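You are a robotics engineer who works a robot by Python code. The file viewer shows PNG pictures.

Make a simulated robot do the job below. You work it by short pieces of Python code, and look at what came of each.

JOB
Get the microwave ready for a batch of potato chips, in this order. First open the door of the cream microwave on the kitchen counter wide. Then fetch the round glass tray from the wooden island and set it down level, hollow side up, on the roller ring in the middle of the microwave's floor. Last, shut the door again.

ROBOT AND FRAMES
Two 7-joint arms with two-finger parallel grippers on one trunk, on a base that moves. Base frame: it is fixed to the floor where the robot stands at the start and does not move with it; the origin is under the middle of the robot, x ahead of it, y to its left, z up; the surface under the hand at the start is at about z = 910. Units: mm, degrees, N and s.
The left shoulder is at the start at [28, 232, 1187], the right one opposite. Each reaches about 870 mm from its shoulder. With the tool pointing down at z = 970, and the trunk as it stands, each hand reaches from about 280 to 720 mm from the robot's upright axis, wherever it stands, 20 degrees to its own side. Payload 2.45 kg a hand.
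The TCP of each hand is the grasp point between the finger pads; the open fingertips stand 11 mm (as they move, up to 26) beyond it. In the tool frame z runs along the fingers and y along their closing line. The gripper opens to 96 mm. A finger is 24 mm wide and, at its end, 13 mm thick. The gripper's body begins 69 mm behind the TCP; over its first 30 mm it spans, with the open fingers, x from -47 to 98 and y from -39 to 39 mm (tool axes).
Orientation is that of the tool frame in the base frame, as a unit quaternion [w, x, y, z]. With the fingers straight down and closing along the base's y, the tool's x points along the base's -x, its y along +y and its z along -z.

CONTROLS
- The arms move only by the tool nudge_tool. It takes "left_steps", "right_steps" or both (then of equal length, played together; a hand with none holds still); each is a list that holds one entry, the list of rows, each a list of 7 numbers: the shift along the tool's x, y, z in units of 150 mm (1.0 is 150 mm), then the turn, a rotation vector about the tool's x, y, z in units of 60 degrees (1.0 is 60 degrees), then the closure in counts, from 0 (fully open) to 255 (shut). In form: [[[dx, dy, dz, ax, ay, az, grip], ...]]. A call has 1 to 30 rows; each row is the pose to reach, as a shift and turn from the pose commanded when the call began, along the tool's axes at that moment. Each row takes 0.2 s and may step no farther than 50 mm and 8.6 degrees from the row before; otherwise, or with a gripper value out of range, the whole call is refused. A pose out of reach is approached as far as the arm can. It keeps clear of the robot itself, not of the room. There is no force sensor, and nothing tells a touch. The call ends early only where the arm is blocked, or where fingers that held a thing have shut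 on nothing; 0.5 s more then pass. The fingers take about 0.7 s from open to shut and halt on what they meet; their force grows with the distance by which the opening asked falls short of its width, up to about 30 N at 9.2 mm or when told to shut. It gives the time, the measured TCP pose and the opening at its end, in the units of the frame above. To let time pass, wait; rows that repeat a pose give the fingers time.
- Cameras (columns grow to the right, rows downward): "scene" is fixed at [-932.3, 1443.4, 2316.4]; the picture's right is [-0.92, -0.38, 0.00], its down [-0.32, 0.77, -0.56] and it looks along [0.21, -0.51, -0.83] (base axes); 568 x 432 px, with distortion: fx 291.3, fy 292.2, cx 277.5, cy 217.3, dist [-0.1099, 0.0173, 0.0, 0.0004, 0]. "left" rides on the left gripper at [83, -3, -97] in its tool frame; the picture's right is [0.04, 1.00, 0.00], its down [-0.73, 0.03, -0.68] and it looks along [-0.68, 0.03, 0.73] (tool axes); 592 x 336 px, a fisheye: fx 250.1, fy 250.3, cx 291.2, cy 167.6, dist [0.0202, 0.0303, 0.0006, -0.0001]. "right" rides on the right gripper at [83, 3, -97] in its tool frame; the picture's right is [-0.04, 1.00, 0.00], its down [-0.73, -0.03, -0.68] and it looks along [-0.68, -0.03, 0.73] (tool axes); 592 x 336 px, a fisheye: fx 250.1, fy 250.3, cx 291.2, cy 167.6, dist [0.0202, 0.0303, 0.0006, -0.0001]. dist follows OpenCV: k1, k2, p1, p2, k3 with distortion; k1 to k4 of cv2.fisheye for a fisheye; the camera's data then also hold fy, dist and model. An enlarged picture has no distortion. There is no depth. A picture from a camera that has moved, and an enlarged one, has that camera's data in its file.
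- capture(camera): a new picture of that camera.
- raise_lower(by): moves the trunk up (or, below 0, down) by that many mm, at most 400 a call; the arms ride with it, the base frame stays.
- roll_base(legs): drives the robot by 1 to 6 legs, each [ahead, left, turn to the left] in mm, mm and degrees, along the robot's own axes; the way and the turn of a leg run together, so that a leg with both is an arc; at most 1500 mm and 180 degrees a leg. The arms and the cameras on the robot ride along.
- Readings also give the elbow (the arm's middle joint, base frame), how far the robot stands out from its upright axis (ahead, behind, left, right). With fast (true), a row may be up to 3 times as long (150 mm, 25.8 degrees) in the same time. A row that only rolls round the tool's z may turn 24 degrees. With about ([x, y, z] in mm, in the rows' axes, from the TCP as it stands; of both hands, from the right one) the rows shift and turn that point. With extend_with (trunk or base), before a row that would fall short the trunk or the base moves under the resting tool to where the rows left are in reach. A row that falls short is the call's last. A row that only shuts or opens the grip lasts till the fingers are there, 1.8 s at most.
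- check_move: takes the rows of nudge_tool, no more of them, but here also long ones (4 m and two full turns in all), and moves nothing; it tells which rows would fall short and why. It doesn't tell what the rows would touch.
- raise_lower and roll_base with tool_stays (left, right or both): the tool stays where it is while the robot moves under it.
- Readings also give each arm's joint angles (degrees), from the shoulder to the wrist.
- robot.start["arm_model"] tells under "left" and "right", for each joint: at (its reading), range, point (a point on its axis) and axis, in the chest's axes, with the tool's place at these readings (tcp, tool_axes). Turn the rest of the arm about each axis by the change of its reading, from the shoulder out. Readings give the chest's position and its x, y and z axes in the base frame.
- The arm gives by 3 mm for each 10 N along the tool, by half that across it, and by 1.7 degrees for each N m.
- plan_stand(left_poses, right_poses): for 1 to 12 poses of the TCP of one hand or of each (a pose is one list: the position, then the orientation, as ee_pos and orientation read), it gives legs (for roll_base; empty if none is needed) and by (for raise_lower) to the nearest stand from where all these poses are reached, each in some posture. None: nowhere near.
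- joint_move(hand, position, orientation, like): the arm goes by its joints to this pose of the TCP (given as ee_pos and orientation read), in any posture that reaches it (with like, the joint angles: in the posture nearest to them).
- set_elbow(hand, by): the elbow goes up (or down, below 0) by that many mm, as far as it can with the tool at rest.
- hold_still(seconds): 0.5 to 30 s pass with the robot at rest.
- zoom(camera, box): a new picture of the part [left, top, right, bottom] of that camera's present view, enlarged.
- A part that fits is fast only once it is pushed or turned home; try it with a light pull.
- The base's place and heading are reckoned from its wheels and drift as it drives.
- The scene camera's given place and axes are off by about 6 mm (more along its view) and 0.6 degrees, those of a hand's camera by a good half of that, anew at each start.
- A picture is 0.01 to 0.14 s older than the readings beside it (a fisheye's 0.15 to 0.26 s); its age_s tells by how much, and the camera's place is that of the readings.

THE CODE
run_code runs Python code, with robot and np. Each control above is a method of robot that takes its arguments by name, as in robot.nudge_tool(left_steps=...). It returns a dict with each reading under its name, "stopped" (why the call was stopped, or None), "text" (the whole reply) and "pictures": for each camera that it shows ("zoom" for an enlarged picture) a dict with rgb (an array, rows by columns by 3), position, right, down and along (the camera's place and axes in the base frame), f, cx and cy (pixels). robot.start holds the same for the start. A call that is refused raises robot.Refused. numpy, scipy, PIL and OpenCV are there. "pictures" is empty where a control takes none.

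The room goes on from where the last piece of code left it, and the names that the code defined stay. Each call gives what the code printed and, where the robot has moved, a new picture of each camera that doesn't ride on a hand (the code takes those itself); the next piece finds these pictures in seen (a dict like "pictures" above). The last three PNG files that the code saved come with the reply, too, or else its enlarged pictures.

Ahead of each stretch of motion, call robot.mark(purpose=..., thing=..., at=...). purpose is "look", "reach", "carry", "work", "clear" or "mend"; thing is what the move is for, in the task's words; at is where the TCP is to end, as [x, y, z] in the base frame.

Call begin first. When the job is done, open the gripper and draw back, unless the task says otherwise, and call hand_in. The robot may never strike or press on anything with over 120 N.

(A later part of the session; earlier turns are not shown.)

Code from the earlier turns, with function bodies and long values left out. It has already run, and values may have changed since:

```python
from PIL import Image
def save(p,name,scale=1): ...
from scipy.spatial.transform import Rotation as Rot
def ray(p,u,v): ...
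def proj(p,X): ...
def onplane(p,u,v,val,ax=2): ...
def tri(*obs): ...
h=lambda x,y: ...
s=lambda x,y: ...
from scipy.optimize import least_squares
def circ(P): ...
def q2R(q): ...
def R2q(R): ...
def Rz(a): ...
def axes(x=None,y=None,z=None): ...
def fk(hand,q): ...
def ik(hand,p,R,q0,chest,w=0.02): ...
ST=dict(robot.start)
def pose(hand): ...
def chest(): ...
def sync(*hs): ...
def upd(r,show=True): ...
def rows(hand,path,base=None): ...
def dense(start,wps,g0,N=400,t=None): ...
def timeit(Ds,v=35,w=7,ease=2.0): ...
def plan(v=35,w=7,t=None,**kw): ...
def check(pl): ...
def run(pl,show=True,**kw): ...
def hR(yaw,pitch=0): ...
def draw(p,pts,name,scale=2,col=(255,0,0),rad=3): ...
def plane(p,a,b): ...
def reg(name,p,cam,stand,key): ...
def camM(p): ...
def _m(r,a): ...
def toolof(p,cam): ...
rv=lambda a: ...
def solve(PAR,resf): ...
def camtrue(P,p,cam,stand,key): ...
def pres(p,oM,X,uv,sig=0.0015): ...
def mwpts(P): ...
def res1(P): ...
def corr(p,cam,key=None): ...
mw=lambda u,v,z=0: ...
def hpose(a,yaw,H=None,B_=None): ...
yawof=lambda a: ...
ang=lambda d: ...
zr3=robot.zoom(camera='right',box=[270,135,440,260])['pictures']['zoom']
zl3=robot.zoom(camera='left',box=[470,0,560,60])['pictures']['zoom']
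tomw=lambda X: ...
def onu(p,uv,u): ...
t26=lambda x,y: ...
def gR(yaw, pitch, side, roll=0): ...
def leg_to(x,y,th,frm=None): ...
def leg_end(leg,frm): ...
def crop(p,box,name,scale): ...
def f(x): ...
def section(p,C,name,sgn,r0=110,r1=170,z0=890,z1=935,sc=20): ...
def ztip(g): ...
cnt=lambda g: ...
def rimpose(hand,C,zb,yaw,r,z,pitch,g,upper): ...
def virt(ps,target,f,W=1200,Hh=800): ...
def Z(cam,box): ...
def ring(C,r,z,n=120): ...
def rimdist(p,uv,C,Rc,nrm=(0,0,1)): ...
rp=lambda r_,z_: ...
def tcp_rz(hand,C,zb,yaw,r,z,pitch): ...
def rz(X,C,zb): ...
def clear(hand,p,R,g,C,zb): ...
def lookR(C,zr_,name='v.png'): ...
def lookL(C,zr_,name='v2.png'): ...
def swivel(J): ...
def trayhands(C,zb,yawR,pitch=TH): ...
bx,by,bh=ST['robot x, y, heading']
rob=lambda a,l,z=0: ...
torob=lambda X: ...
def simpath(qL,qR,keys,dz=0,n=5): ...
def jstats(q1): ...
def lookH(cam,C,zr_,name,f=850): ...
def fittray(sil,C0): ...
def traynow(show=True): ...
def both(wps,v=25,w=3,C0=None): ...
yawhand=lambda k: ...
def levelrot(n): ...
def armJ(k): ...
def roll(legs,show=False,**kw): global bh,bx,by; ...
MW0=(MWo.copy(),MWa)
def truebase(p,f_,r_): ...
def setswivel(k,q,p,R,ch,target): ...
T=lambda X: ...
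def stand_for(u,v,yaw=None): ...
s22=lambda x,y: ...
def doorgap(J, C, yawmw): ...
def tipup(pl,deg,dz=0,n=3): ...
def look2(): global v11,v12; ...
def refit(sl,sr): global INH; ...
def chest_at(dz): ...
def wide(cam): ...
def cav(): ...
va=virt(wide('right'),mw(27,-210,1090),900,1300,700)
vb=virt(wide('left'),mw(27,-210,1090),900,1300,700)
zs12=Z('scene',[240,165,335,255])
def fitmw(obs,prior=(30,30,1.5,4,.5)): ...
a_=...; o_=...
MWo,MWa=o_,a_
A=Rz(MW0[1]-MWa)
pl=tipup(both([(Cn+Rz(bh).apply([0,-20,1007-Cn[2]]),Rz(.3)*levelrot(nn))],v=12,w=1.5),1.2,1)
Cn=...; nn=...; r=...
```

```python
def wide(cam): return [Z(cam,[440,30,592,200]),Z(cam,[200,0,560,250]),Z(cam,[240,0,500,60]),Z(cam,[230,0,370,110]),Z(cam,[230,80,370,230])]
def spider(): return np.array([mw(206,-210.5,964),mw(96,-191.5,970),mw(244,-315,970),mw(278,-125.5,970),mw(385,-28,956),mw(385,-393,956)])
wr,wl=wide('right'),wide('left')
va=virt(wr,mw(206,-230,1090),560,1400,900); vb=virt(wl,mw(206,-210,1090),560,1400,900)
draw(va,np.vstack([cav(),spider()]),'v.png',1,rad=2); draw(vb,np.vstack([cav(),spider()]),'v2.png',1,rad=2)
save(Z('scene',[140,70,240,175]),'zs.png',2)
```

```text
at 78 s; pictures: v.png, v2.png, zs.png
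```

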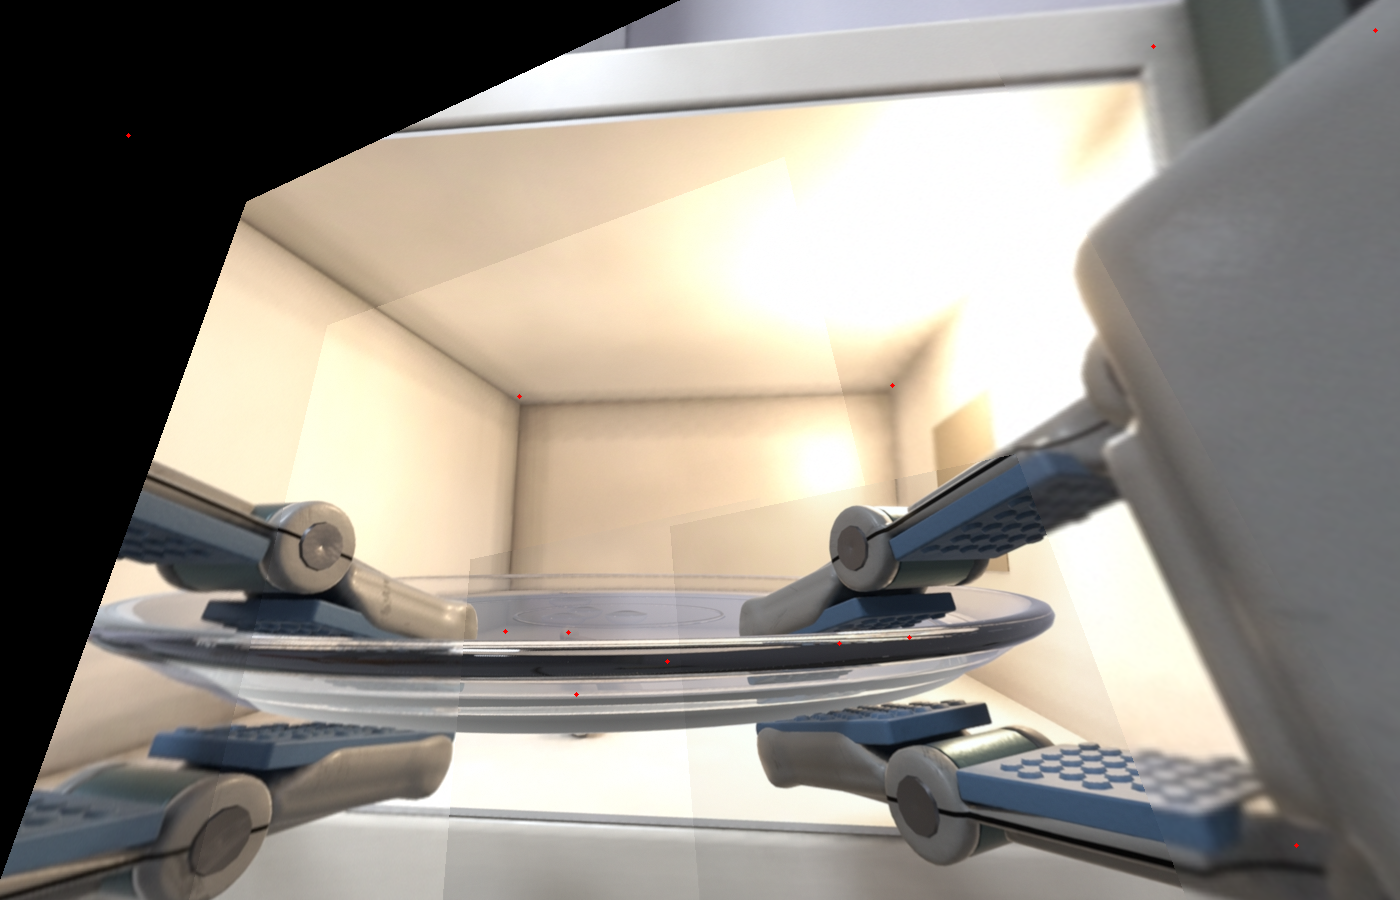

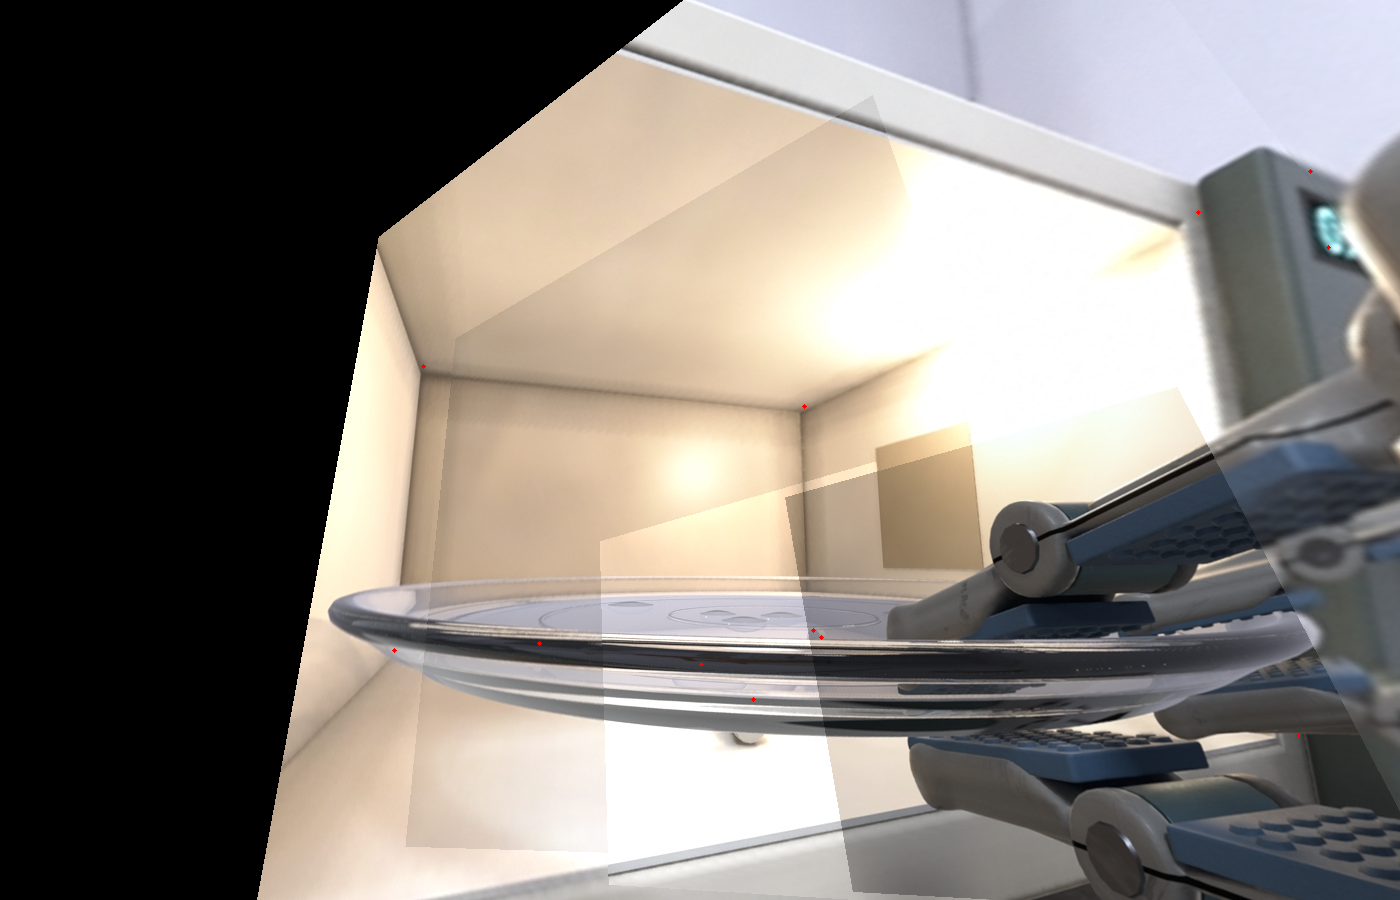

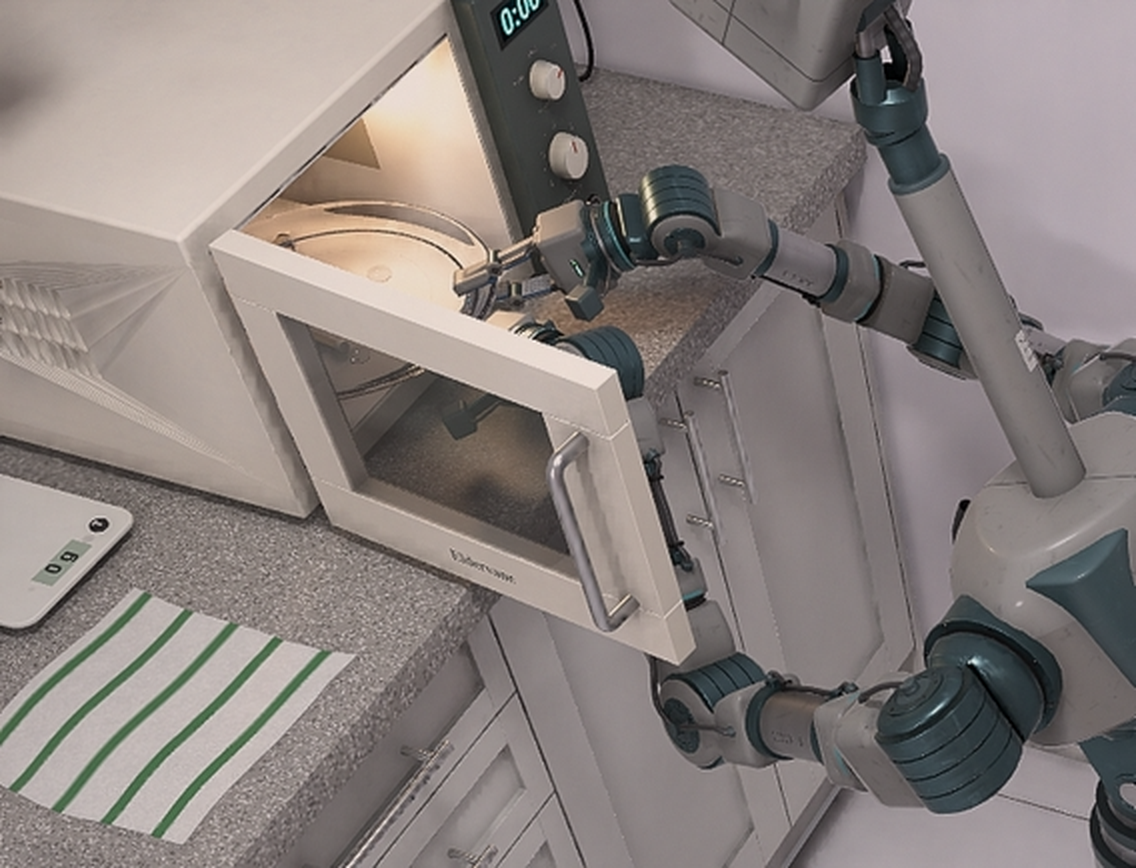

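```python
def cavfit(groups,show=True):
    # groups: list of lists of (view, obs); obs: (uv, name) for a point or (uv, nameA, nameB) for a line
    PARc={'dim':([26,385,-28,-393,956,1183],[1.5,6,1.2,1.2,2,1.2]),'sp':([206,-210.5,112,170,7],[20,20,5,10,2])}
    for gi,g in enumerate(groups):
        PARc['g%d'%gi]=([0]*6,[15,15,5,.3,.5,1])
        for vi in range(len(g)): PARc['v%d_%d'%(gi,vi)]=([0]*6,[1.2]*3+[.25]*3)
    def pts(P):
        f,b_,l,r_,lo,hi=P['dim']; X={a+b+c:np.array([dict(F=f,B=b_)[a],dict(L=l,R=r_)[c],dict(T=hi,D=lo)[b]]) for a in 'FB' for b in 'TD' for c in 'LR'}
        u,v,rad,a0,rr_=P['sp']; X['hub']=np.array([u,v,lo+8])
        for n_,da in (('rf',0),('rr',120),('rl',240)): X[n_]=np.array([u+rad*np.cos(np.radians(a0+da)),v+rad*np.sin(np.radians(a0+da)),lo+rr_]); X[n_+'b']=X[n_]-[0,0,rr_]
        return X
    def cam(P,gi,vi):
        p,(o0,a0),_=groups[gi][vi]; A=rv([0,0,-a0]); o=A@(p['position']-o0); M=A@camM(p); c0=A@(groups[gi][0][0]['position']-o0); g=P['g%d'%gi]; e=P['v%d_%d'%(gi,vi)]
        o=c0+rv(g[3:])@(o-c0)+g[:3]+e[:3]; M=rv(g[3:])@rv(e[3:])@M; q=dict(p); q.update(position=o,right=M[:,0],down=M[:,1],along=M[:,2]); return q
    def res(P):
        X=pts(P); out=[]
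        for gi,g in enumerate(groups):
            for vi,(p,_,obs) in enumerate(g):
                q=cam(P,gi,vi)
                for ob in obs:
                    o,d=ray(q,*ob[0]); a=X[ob[1]]-o
                    if len(ob)==2: out+=list((a/np.linalg.norm(a)-d)/.002)
                    else: n=np.cross(a,X[ob[2]]-o); out.append(n@d/np.linalg.norm(n)/.002)
        return np.array(out)
    P,sd,_=solve(PARc,res)
    if show:
        for k in ('dim','sp','g0'): print(k,P[k].round(1),sd[k].round(1))
        print('rms',np.sqrt(np.mean(res(P)**2)).round(2))
    return P,[cam(P,0,vi) for vi in range(len(groups[0]))]
G_old=[(corr(zr3,'right'),MW0,[(h(101,323),'FDR'),(h(81,877),'FTR'),(h(1096,281),'FDL'),(h(157,826),'BDR'),(h(848,805),'BDL'),(h(620,442),'rf'),(h(304,677),'rr'),(h(703,706),'rl'),(h(539,615),'hub'),(h(850,854),'FTL','FTR')]),
       (corr(zl3,'left'),MW0,[(h(202,784),'FDR'),(h(763,773),'rf'),(h(665,823),'rr'),(h(700,828),'BDR')])]
G1=[(va,(MWo,MWa),[((519,404),'BTL'),((892,391),'BTR'),((1140,79),'FTR'),((400,134),'FTL','FTR'),((760,104),'FTL','FTR'),((245,221),'FTL','BTL'),((512,560),'BTL','BDL'),((899,500),'BTR','BDR'),((380,806),'FDL','FDR'),((880,827),'FDL','FDR'),((975,679),'FDR','BDR'),((580,737),'rfb')]),
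    (vb,(MWo,MWa),[((422,374),'BTL'),((801,411),'BTR'),((1181,226),'FTR'),((625,51),'FTL','FTR'),((860,125),'FTL','FTR'),((379,247),'FTL','BTL'),((402,570),'BTL','BDL'),((807,570),'BTR','BDR'),((285,767),'FDL','BDL'),((385,670),'FDL','BDL'),((620,874),'FDL','FDR'),((900,808),'FDL','FDR'),((745,744),'rfb')])]
Pc,(ca,cb_)=cavfit([G1,G_old])
Cm,nm=fittray([(ca,(1055,617)),(ca,(600,574)),(ca,(700,575)),(ca,(600,677)),(ca,(800,672)),(ca,(950,655)),(ca,(300,671)),(ca,(990,593)),(cb_,(327,610)),(cb_,(560,577)),(cb_,(760,577)),(cb_,(500,658)),(cb_,(750,675)),(cb_,(1100,678)),(cb_,(400,586))],tomw(Cn))
print('by readings',tomw(Cn))
```

```text
dim [  26.3  382.7  -27.9 -393.1  955.2 1183.1] [1.5 2.2 1.  1.  1.2 1. ]
sp [ 206.4 -209.5  111.9  169.6    7. ] [2.  1.1 1.1 0.4 1. ]
g0 [-7.3  3.1  1.6  0.2 -0.3 -0.4] [1.8 1.4 1.5 0.2 0.2 0.2]
rms 0.79
[ 104.801 -204.962 1011.513] tilt deg [-0.766 -0.641] [ 0.2  0.1 -0.1 -0.5 -0.1 -0.5 -0.5 -0.6 -0.1  0.4 -0.   0.3  0.3  0.8 -0.1]
by readings [ 111.7 -207.  1008.2]
at 78 s; pictures: none, as the robot has not moved
```

```python
def setmw(Cm,dyaw):
    global MWo,MWa,DZ
    Cn=traynow(False)[0]; MWa=MWa-dyaw; MWo=np.r_[(Cn-Rz(MWa).apply(Cm))[:2],0]; DZ=Cm[2]-Cn[2]
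setmw(Cm,Pc['g0'][5])
A=Rz(MW0[1]-MWa); print('true base',A.apply(np.array([bx,by,0])-MWo)+MW0[0],bh+MW0[1]-MWa,'phi',yawhand('right')-MWa,'gap',doorgap(armJ('left')+[0,0,DZ],Cn,MWa))
s_=stand_for(203,-209,bh); print(leg_to(*s_))
if doorgap(armJ('left')+[0,0,DZ],Cn,MWa)>12:
    r=roll([leg_to(*s_)]); Cn,nn=traynow(); print(tomw(Cn),r['time'])
```

```text
true base [-232.685   37.609    0.   ] 0.7206717109976664 phi 30.03134176562644 gap 18
[98.26148160602267, -2.0158657573413548, 0.0]
base [-150.7, 48.1, 1.8] stopped stopped in leg 1: the robot was blocked; the commanded pose is now the measured one None
tray [[733.5, 58.0, 999.2], [734.3, 59.0, 1003.0]] tilt [[1.88, -0.39], [1.08, 0.05]] grips 14.0 13.3
[ 187.4 -208.4 1001.1] 80.1
at 80 s; pictures: scene
```

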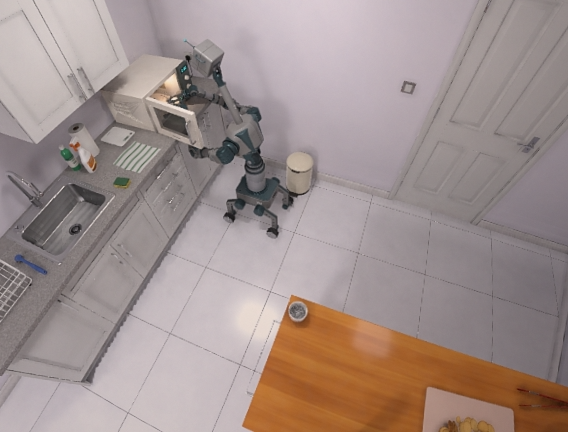

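```python
def lookin():
    global va,vb,wr,wl
    wr,wl=wide('right'),wide('left')
    va=virt(wr,mw(206,-240,1030),560,1400,800); vb=virt(wl,mw(206,-210,1030),560,1400,800)
    K=np.vstack([cav(),spider()])-[0,0,DZ]; draw(va,K,'v.png',1,rad=2); draw(vb,K,'v2.png',1,rad=2)
lookin(); save(Z('scene',[140,70,240,175]),'zs.png',2)
```

```text
at 80 s; pictures: v.png, v2.png, zs.png
```

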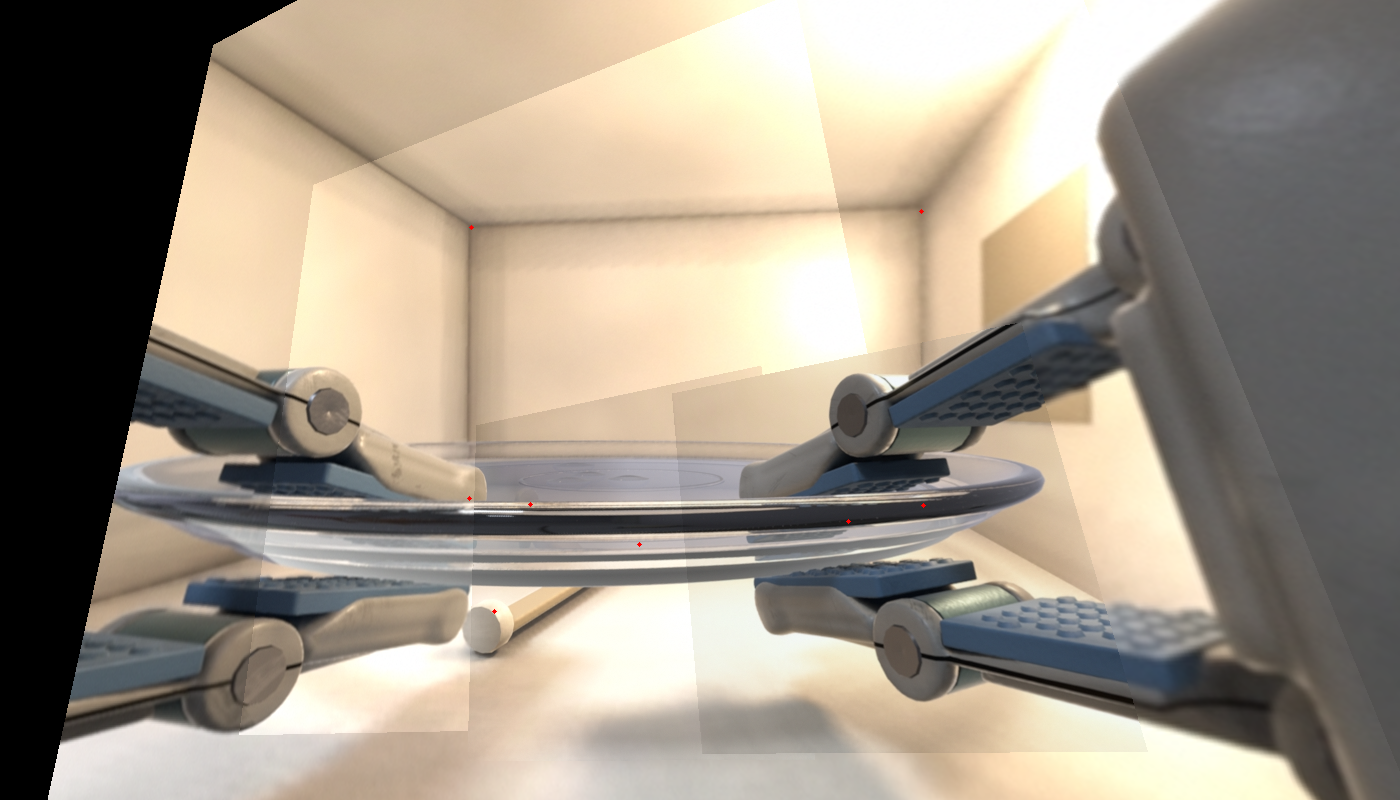

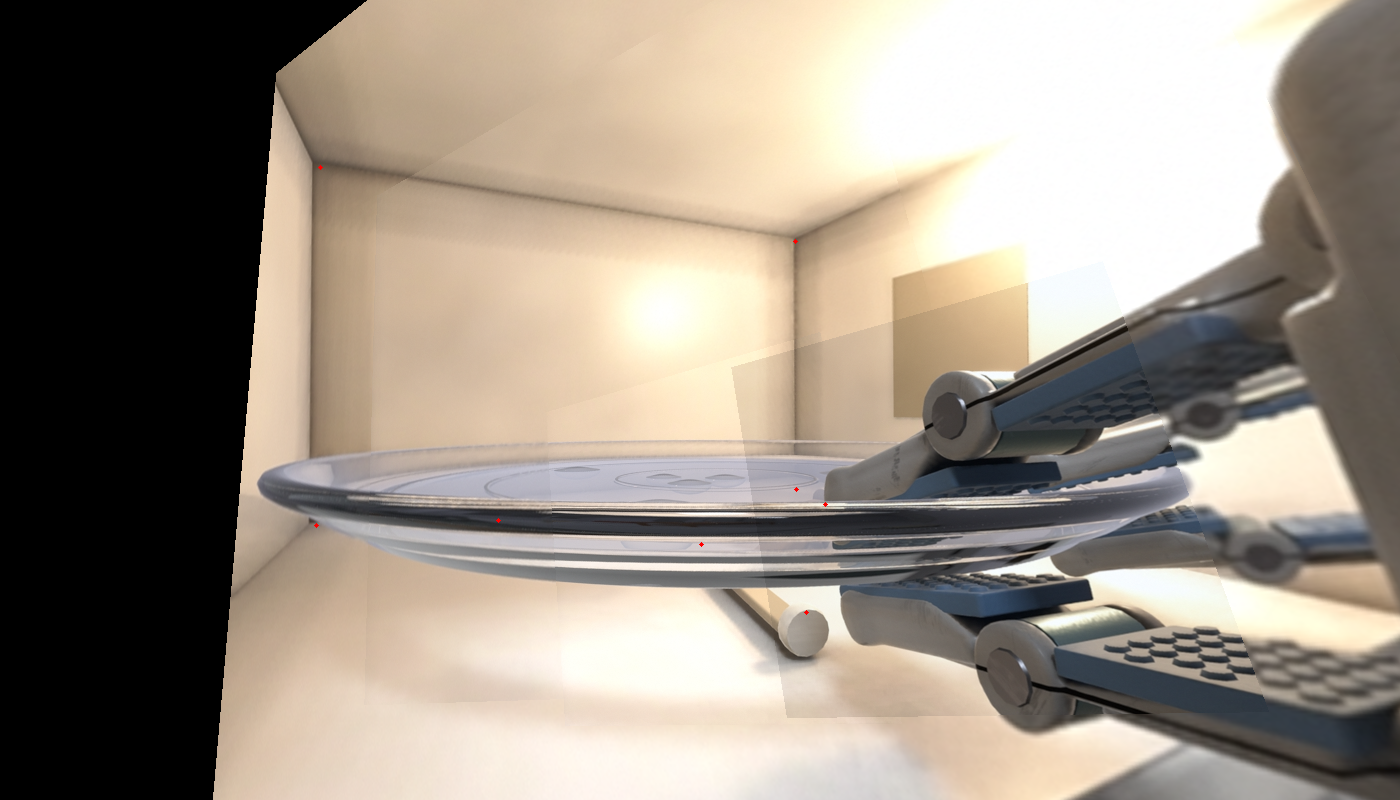

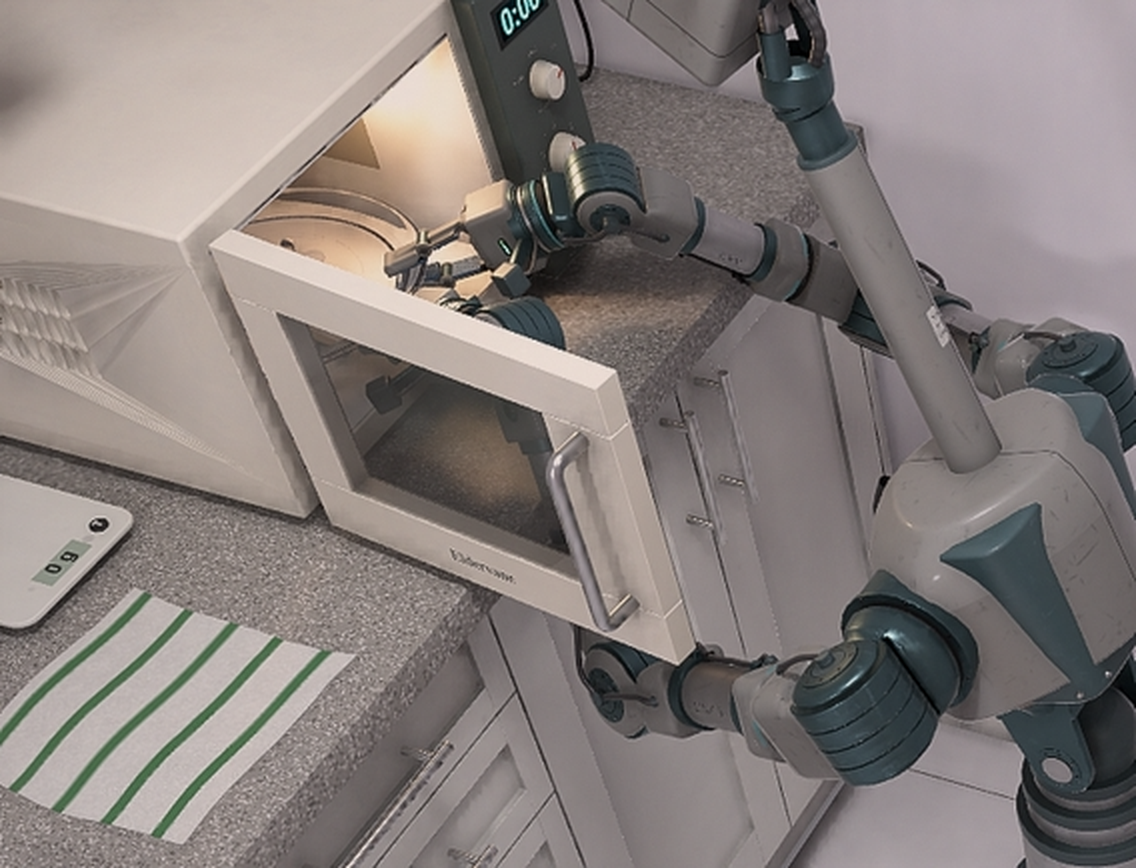

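```python
print(r['text'])
for k in ('left','right'):
    J=armJ(k); print(k,[tomw(x).tolist() for x in J[1:6]])
    ax=(J[5]-J[4])/np.linalg.norm(J[5]-J[4]); P=np.array([tomw(J[5]-ax*s) for s in np.linspace(0,320,33)])
    Y=np.stack([np.maximum(P[:,0],-155),P[:,1],np.minimum(P[:,2],910)],1); d=np.linalg.norm(P-Y,axis=1); print(' forearm axis to counter',d.min().round(),P[d.argmin()])
    p,R=pose(k)
    for L in ((-47,0,-75),(-47,0,-118),(-36,0,-150),(98,0,-90),(0,-39,-69),(0,-21,20)): print('  ',L,tomw(p+R.apply(L)))
J=armJ('left'); au=(J[2]-J[1])/np.linalg.norm(J[2]-J[1]); P=np.array([tomw(J[1]+au*s) for s in np.linspace(0,340,35)])
Y=np.stack([np.maximum(P[:,0],-403),np.clip(P[:,1],22,49),np.clip(P[:,2],923,1213)],1); d=np.linalg.norm(P-Y,axis=1); print('upper arm axis to door edge',d.min(),P[d.argmin()],d.argmin()*10,'gap',doorgap(J+[0,0,DZ],mw(206,-210.5),MWa))
zs13=Z('scene',[215,160,315,250]); save(zs13,'zs.png',2)
save(Z('scene',[165,70,225,120]),'zs2.png',2)
save(robot.zoom(camera='left',box=[440,30,592,200])['pictures']['zoom'],'l.png',2)
```

```text
time: 80.1
left_ee_pos: [587.0, 72.9, 997.6]
left_orientation: [0.449, 0.591, 0.539, 0.397]
left_grip_width: 14.0
left_joint angles: [80.8, -11.4, -22.5, 92.1, -8.3, -81.7, -70.3]
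left_elbow: [241.0, 211.4, 804.7]
right_ee_pos: [610.3, -28.1, 998.7]
right_orientation: [0.284, 0.38, 0.709, 0.522]
right_grip_width: 13.3
right_joint angles: [93.4, 28.0, -42.0, 90.5, -128.9, 58.1, -73.9]
right_elbow: [256.0, -314.8, 873.7]
trunk travel left (down, up): [-112.0, 455.0]
robot x, y, heading: [-150.7, 48.1, 1.8]
stands out: [790.0, 307.0, 297.0, 458.0]
chest position: [-72.1, 48.8, 945.1]
chest axes: [[0.9389, 0.0289, -0.3429], [-0.0302, 0.9995, 0.0015], [0.3428, 0.0089, 0.9394]]
stopped in leg 1: the robot was blocked; the commanded pose is now the measured one
left [[-599.2, 54.6, 941.4], [-511.3, 32.5, 892.5], [-295.0, -30.7, 803.9], [-233.9, -75.7, 877.7], [-160.1, -156.7, 1063.2]]
 forearm axis to counter 61.0 [-211.5 -100.3  934.1]
   (-47, 0, -75) [ -36.8 -221.8 1019.4]
   (-47, 0, -118) [ -77.6 -215.3 1031.4]
   (-36, 0, -150) [-106.2 -199.6 1040.3]
   (98, 0, -90) [ -28.9  -76.2 1021.4]
   (0, -39, -69) [ -34.9 -175.1  979.6]
   (0, -21, 20) [  54.5 -189.   971.8]
right [[-608.5, -410.1, 940.7], [-522.3, -460.2, 915.0], [-305.2, -559.4, 873.9], [-227.3, -514.7, 930.1], [-116.2, -389.1, 1065.2]]
 forearm axis to counter 69.0 [-209.1 -494.1  952.3]
   (-47, 0, -75) [  21.6 -365.4 1021. ]
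   (-47, 0, -118) [ -13.8 -386.2 1033.7]
   (-36, 0, -150) [ -45.8 -392.2 1043. ]
   (98, 0, -90) [ -64.3 -247.7 1024.6]
   (0, -39, -69) [  -7.  -328.   981.7]
   (0, -21, 20) [  70.9 -282.2  972.8]
upper arm axis to door edge 79.7143650793256 [-445.6   15.9  855.9] 180 gap 24
at 80 s; pictures: zs.png, zs2.png, l.png
```

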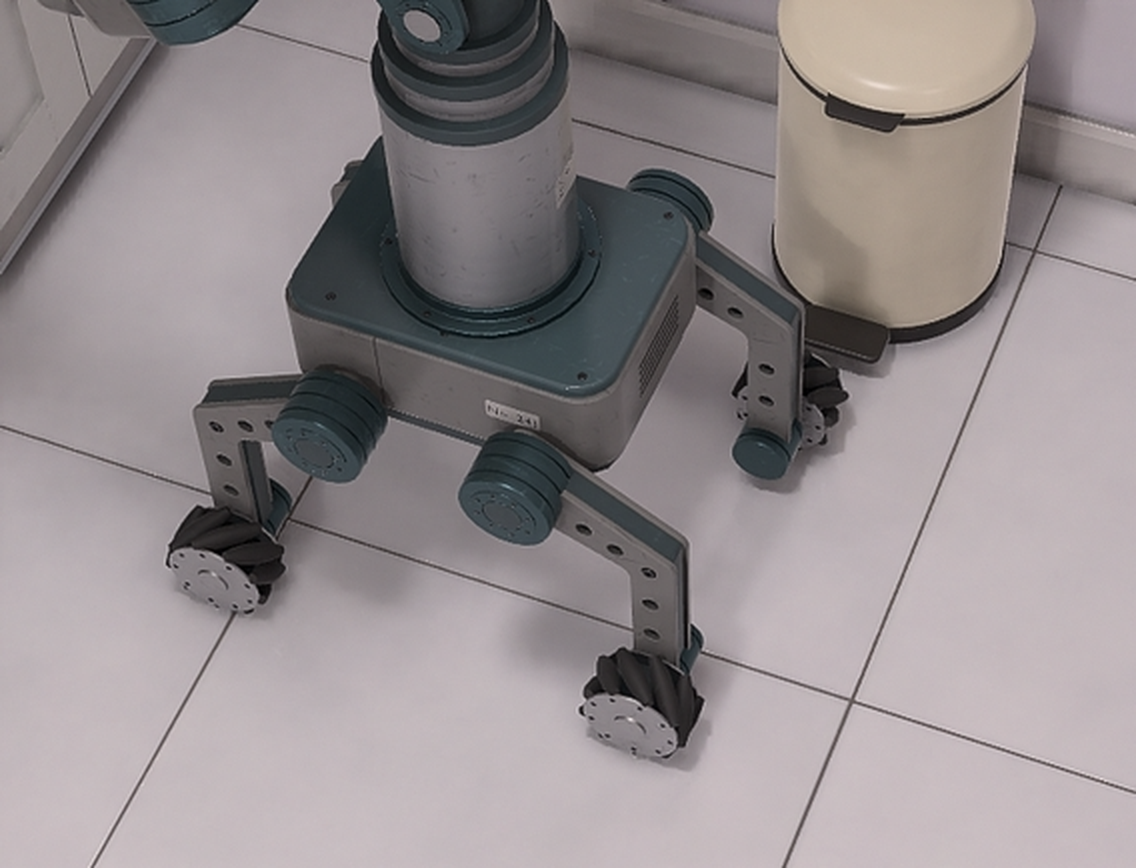

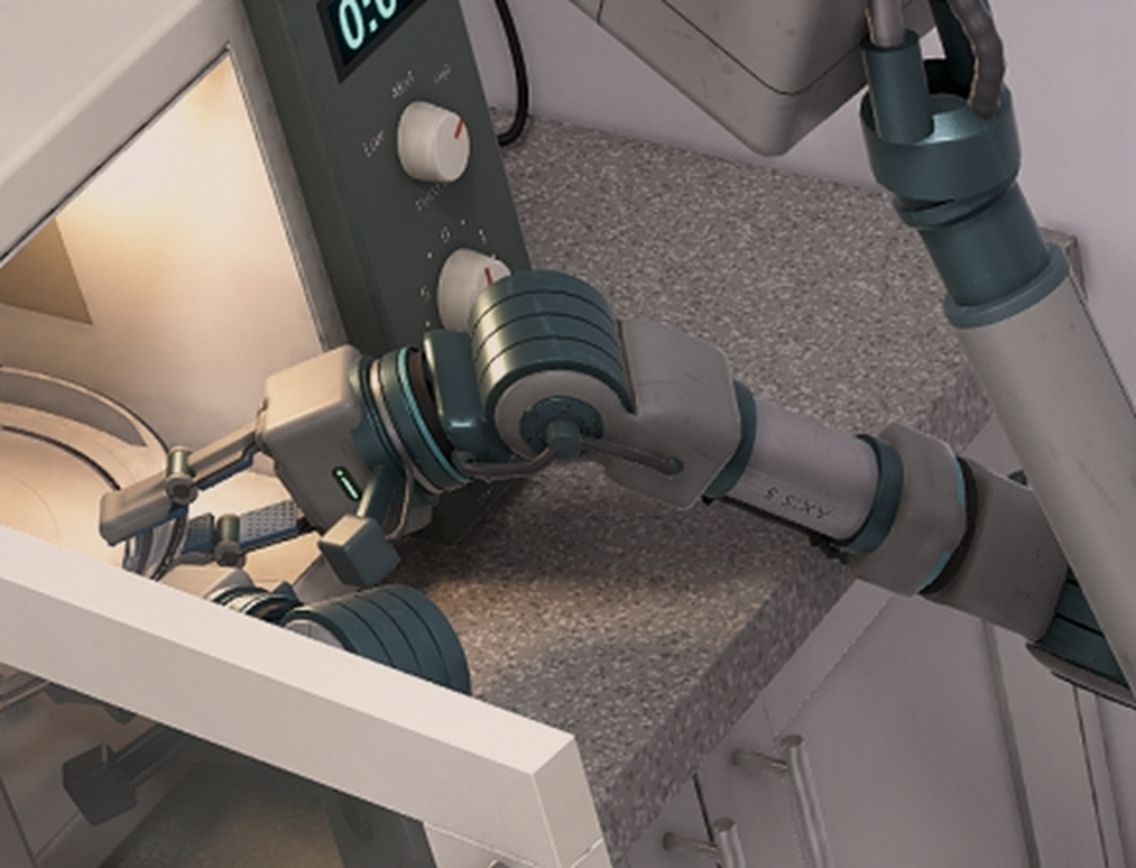

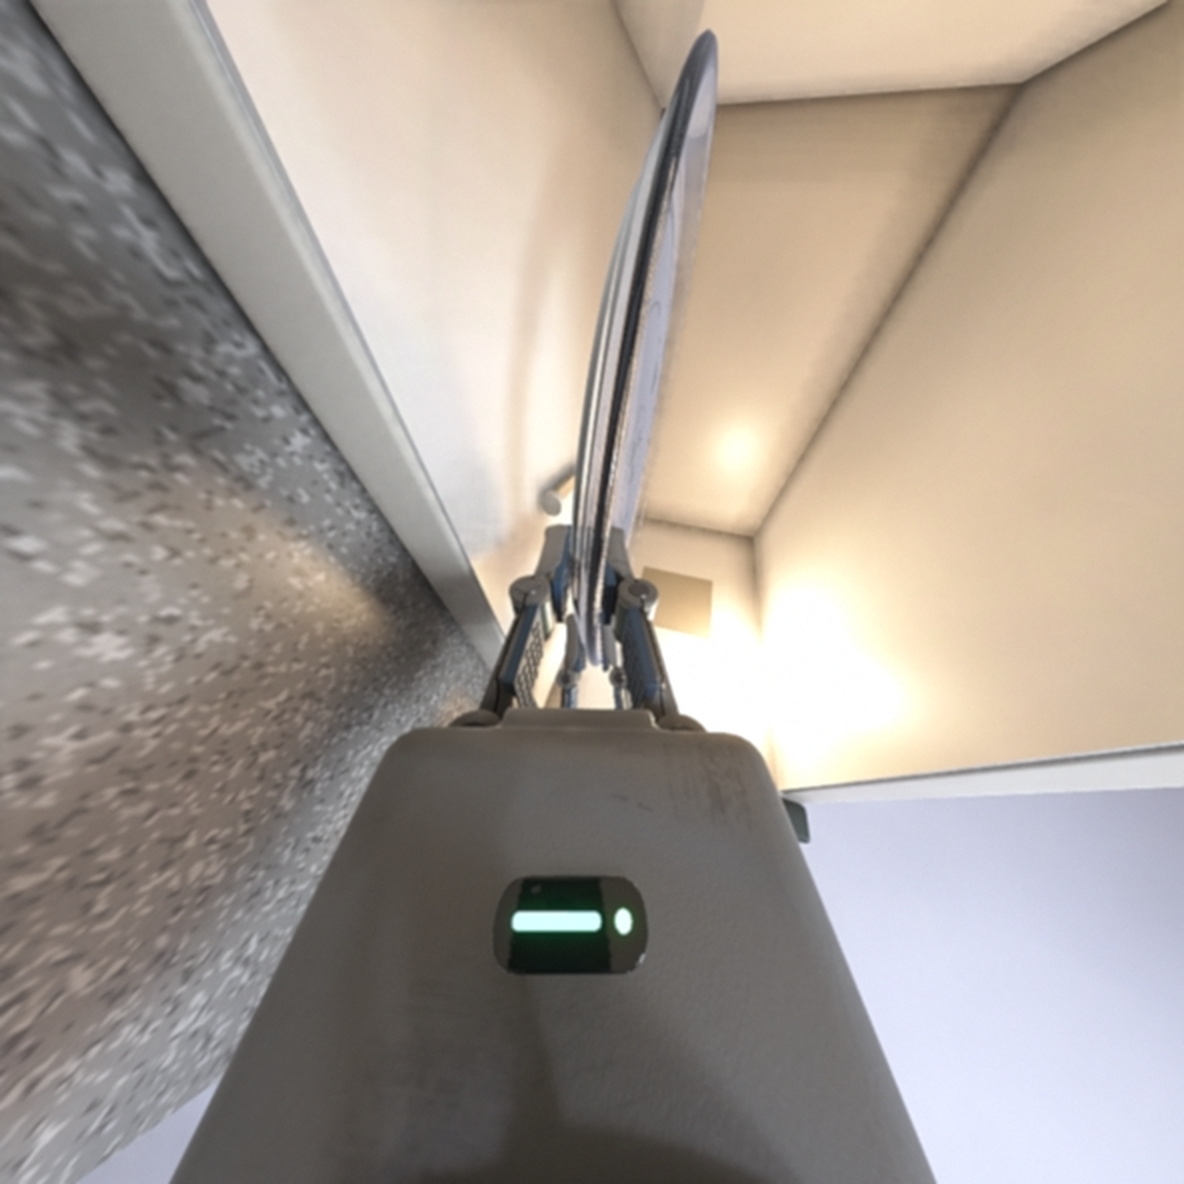

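```python
def chest_abs(z,back=0):
    zs_=[945.1,1057.7,1186.8]; x=np.polyval(np.polyfit(zs_,[78.6,38.5,14],2),z); a=np.polyval(np.polyfit(zs_,[20.05,9.34,2.62],2),z)
    return rob(x-back,-1,z),(Rz(bh)*Rot.from_euler('y',a,degrees=True)).as_matrix()
def countergap(J):
    ax=(J[5]-J[4])/np.linalg.norm(J[5]-J[4]); S_=np.linspace(0,320,33); P=np.array([tomw(J[5]-ax*s) for s in S_]+[tomw(J[3])])
    Y=np.stack([np.maximum(P[:,0],-155),P[:,1],np.minimum(P[:,2],910)],1); return round(float((np.linalg.norm(P-Y,axis=1)).min()-55))
Cn,nn=traynow(); Cf=mw(206,-210,985-DZ)
FIN={k:(pose(k)[0]+Cf-Cn,pose(k)[1]) for k in ('left','right')}
for back in (0,40,80):
  for z in (945,975,1005,1035,1065,1095):
    ch=chest_abs(z,back); out=[]
    for s_ in (7,15,20):
        q,J=setswivel('left',np.array(ST['left_joint angles']),*FIN['left'],ch,s_); q2,J2=setswivel('left',q,*pose('left'),ch,s_)
        out.append((s_,'door',doorgap(J+[0,0,DZ],Cf,MWa),doorgap(J2+[0,0,DZ],Cf,MWa),'ctr',countergap(J)))
    qR,e,JR=ik('right',*FIN['right'],np.array(ST['right_joint angles']),ch)
    print(back,z,out,'R',countergap(JR),qR.round()[[3,4,5]],round(e,1))
```

```text
tray [[733.5, 58.0, 999.2], [734.3, 59.0, 1003.0]] tilt [[1.88, -0.39], [1.08, 0.05]] grips 14.0 13.3
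0 945 [(7, 'door', 36, 34, 'ctr', -9), (15, 'door', 28, 25, 'ctr', -13), (20, 'door', 23, 21, 'ctr', -14)] R -6 [  86. -129.   54.] 0.0
0 975 [(7, 'door', 27, 26, 'ctr', 0), (15, 'door', 17, 16, 'ctr', -3), (20, 'door', 12, 10, 'ctr', -4)] R 6 [  84. -129.   50.] 0.0
0 1005 [(7, 'door', 19, 19, 'ctr', 9), (15, 'door', 8, 7, 'ctr', 7), (20, 'door', 1, 0, 'ctr', 6)] R 17 [  81. -129.   46.] 0.0
0 1035 [(7, 'door', 12, 14, 'ctr', 18), (15, 'door', -2, -2, 'ctr', 16), (20, 'door', -10, -9, 'ctr', 16)] R 28 [  79. -129.   42.] 0.0
0 1065 [(7, 'door', 5, 8, 'ctr', 27), (15, 'door', -12, -10, 'ctr', 26), (20, 'door', -20, -18, 'ctr', 25)] R 38 [  76. -128.   38.] 0.0
0 1095 [(7, 'door', -1, 3, 'ctr', 35), (15, 'door', -21, -17, 'ctr', 34), (20, 'door', -30, -26, 'ctr', 34)] R 47 [  73. -128.   34.] 0.0
40 945 [(7, 'door', 43, 42, 'ctr', 5), (15, 'door', 33, 31, 'ctr', 3), (20, 'door', 22, 18, 'ctr', 2)] R 7 [  74. -125.   50.] 0.0
40 975 [(7, 'door', 33, 33, 'ctr', 14), (15, 'door', 21, 21, 'ctr', 12), (20, 'door', 13, 12, 'ctr', 12)] R 18 [  71. -125.   46.] 0.0
40 1005 [(7, 'door', 20, 22, 'ctr', 22), (15, 'door', 3, 3, 'ctr', 21), (20, 'door', 0, 0, 'ctr', 21)] R 28 [  68. -124.   43.] 0.0
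40 1035 [(7, 'door', 8, 11, 'ctr', 31), (15, 'door', -1, 0, 'ctr', 30), (20, 'door', -11, -8, 'ctr', 30)] R 38 [  65. -123.   39.] 0.0
40 1065 [(7, 'door', 8, 11, 'ctr', 39), (15, 'door', -12, -8, 'ctr', 38), (20, 'door', -23, -19, 'ctr', 38)] R 46 [  62. -121.   35.] 0.0
40 1095 [(7, 'door', -1, -1, 'ctr', 46), (15, 'door', -17, -15, 'ctr', 46), (20, 'door', -28, -25, 'ctr', 46)] R 54 [  58. -118.   32.] 0.0
80 945 [(7, 'door', 29, 31, 'ctr', 20), (15, 'door', 14, 15, 'ctr', 19), (20, 'door', 5, 4, 'ctr', 19)] R 21 [  59. -121.   47.] 0.0
80 975 [(7, 'door', 18, 20, 'ctr', 28), (15, 'door', 3, 5, 'ctr', 28), (20, 'door', 0, 0, 'ctr', 28)] R 30 [  56. -120.   43.] 0.0
80 1005 [(7, 'door', 17, 18, 'ctr', 36), (15, 'door', 2, 6, 'ctr', 36), (20, 'door', -6, -3, 'ctr', 36)] R 39 [  52. -118.   40.] 0.0
80 1035 [(7, 'door', 6, 8, 'ctr', 44), (15, 'door', -9, -12, 'ctr', 44), (20, 'door', -18, -15, 'ctr', 44)] R 47 [  47. -115.   37.] 0.0
80 1065 [(7, 'door', 6, 5, 'ctr', 51), (15, 'door', -7, -12, 'ctr', 51), (20, 'door', -15, -19, 'ctr', 52)] R 55 [  42. -113.   34.] 0.0
80 1095 [(7, 'door', 8, 8, 'ctr', 58), (15, 'door', -4, -7, 'ctr', 58), (20, 'door', -12, -19, 'ctr', 58)] R 62 [  35. -109.   32.] 0.1
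at 80 s; pictures: none, as the robot has not moved
```

```python
robot.mark(purpose='mend',thing='round glass tray',at=pose('right')[0].tolist())
r=roll([[-45,-15,0]],tool_stays='both'); Cn,nn=traynow(); print(tomw(Cn))
def gaps(): 
    J=armJ('left'); print('swivel',swivel(J),'door',doorgap(J+[0,0,DZ],mw(206,-210.5),MWa),'counter',countergap(J),countergap(armJ('right')))
gaps()
if not r['stopped']:
    r=upd(robot.raise_lower(by=45,tool_stays='both')); Cn,nn=traynow(); print(tomw(Cn)); gaps()
lookin()
```

```text
base [-197.7, 31.1, 1.6] stopped None None
tray [[732.1, 57.8, 1002.9], [732.3, 59.1, 1004.4]] tilt [[1.75, -0.51], [0.61, 0.02]] grips 14.0 13.3
[ 185.7 -208.4 1003.7]
swivel (15, 195) door 34 counter 25 29
time: 84.6
left_ee_pos: [585.6, 72.4, 1001.1]
left_orientation: [0.449, 0.591, 0.54, 0.396]
left_grip_width: 13.7
left_joint angles: [75.9, -8.6, -21.8, 80.6, -5.9, -69.2, -69.7]
left_elbow: [182.0, 213.7, 846.6]
right_ee_pos: [608.5, -28.4, 999.1]
right_orientation: [0.286, 0.378, 0.707, 0.524]
right_grip_width: 13.3
right_joint angles: [89.0, 22.5, -45.9, 75.6, -127.9, 47.7, -81.4]
right_elbow: [204.9, -297.6, 915.0]
trunk travel left (down, up): [-157.0, 410.0]
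robot x, y, heading: [-197.6, 31.1, 1.6]
stands out: [835.0, 302.0, 295.0, 427.0]
chest position: [-134.3, 32.8, 987.8]
chest axes: [[0.9636, 0.0298, -0.2657], [-0.0306, 0.9995, 0.0011], [0.2656, 0.007, 0.9641]]
tray [[732.1, 57.5, 1002.4], [732.4, 58.7, 1004.6]] tilt [[2.0, -0.28], [0.64, -0.08]] grips 13.7 13.3
[ 185.7 -208.7 1003.5]
swivel (15, 190) door 16 counter 39 46
at 85 s; pictures: scene, v.png, v2.png
```

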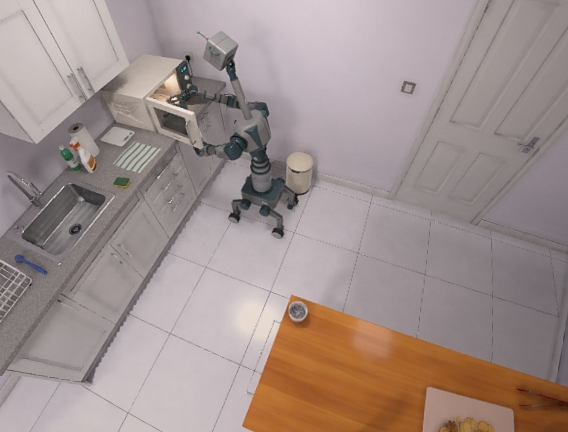

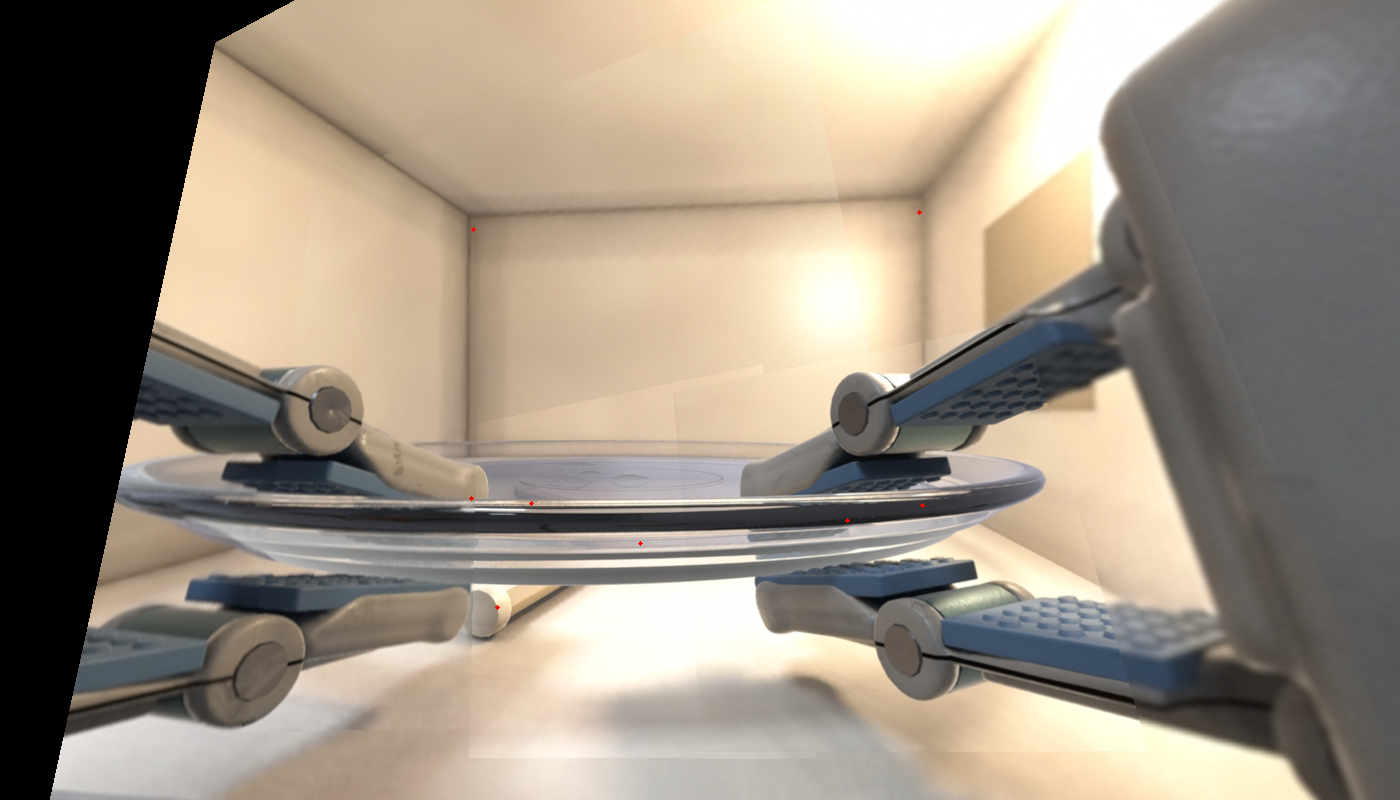

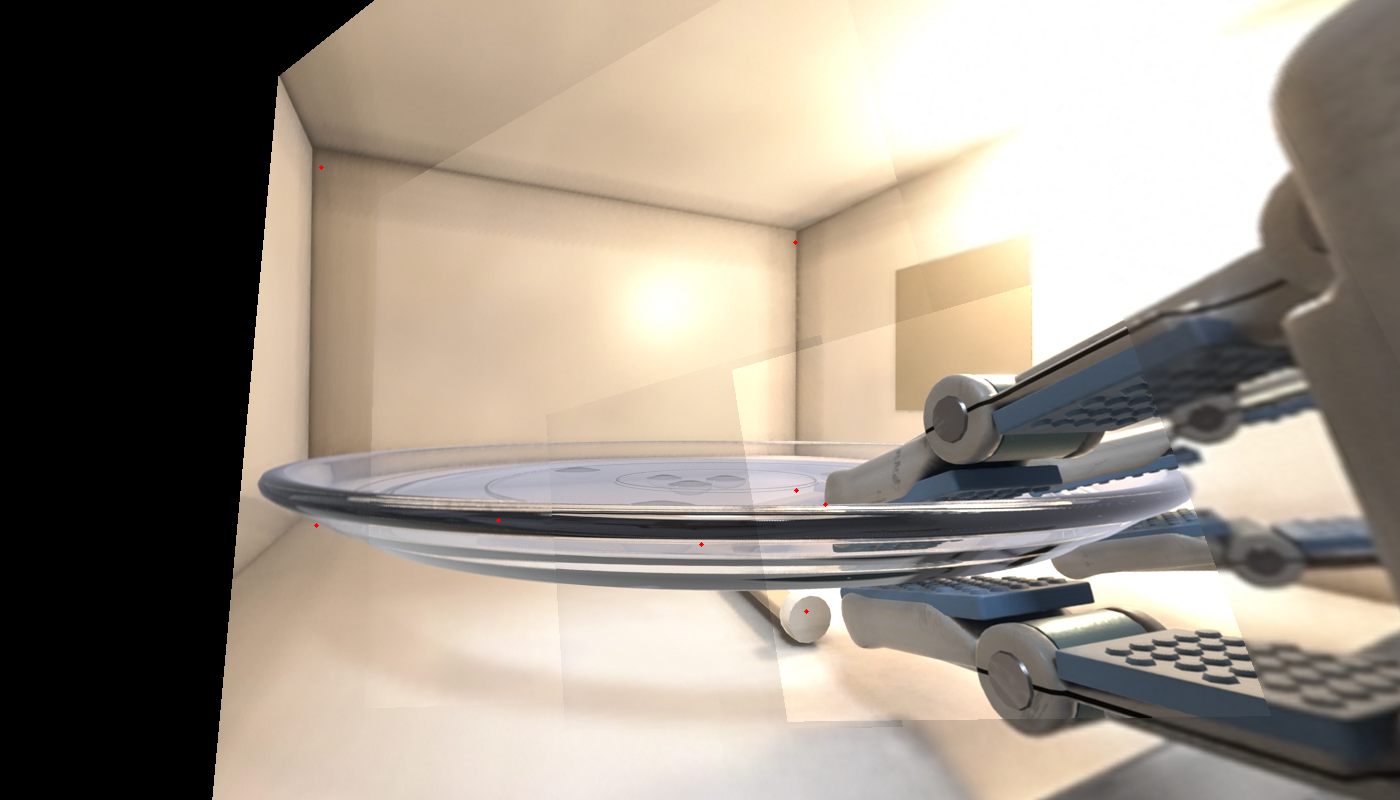

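```python
r=upd(robot.hold_still(seconds=0.5),False); Cn,nn=traynow(); print(tomw(Cn)); lookin()
va2=virt(wr,mw(90,-205,972),1500,1200,500); vb2=virt(wl,mw(90,-192,972),1500,1200,500)
Image.fromarray(np.vstack([va2['rgb'],vb2['rgb']])).save('vv.png')
```

```text
tray [[731.8, 57.8, 1001.8], [733.3, 60.6, 1004.0]] tilt [[1.99, -0.41], [0.68, -0.2]] grips 13.7 13.3
[ 186.1 -207.6 1002.9]
at 85 s; pictures: scene, v.png, v2.png, vv.png
```

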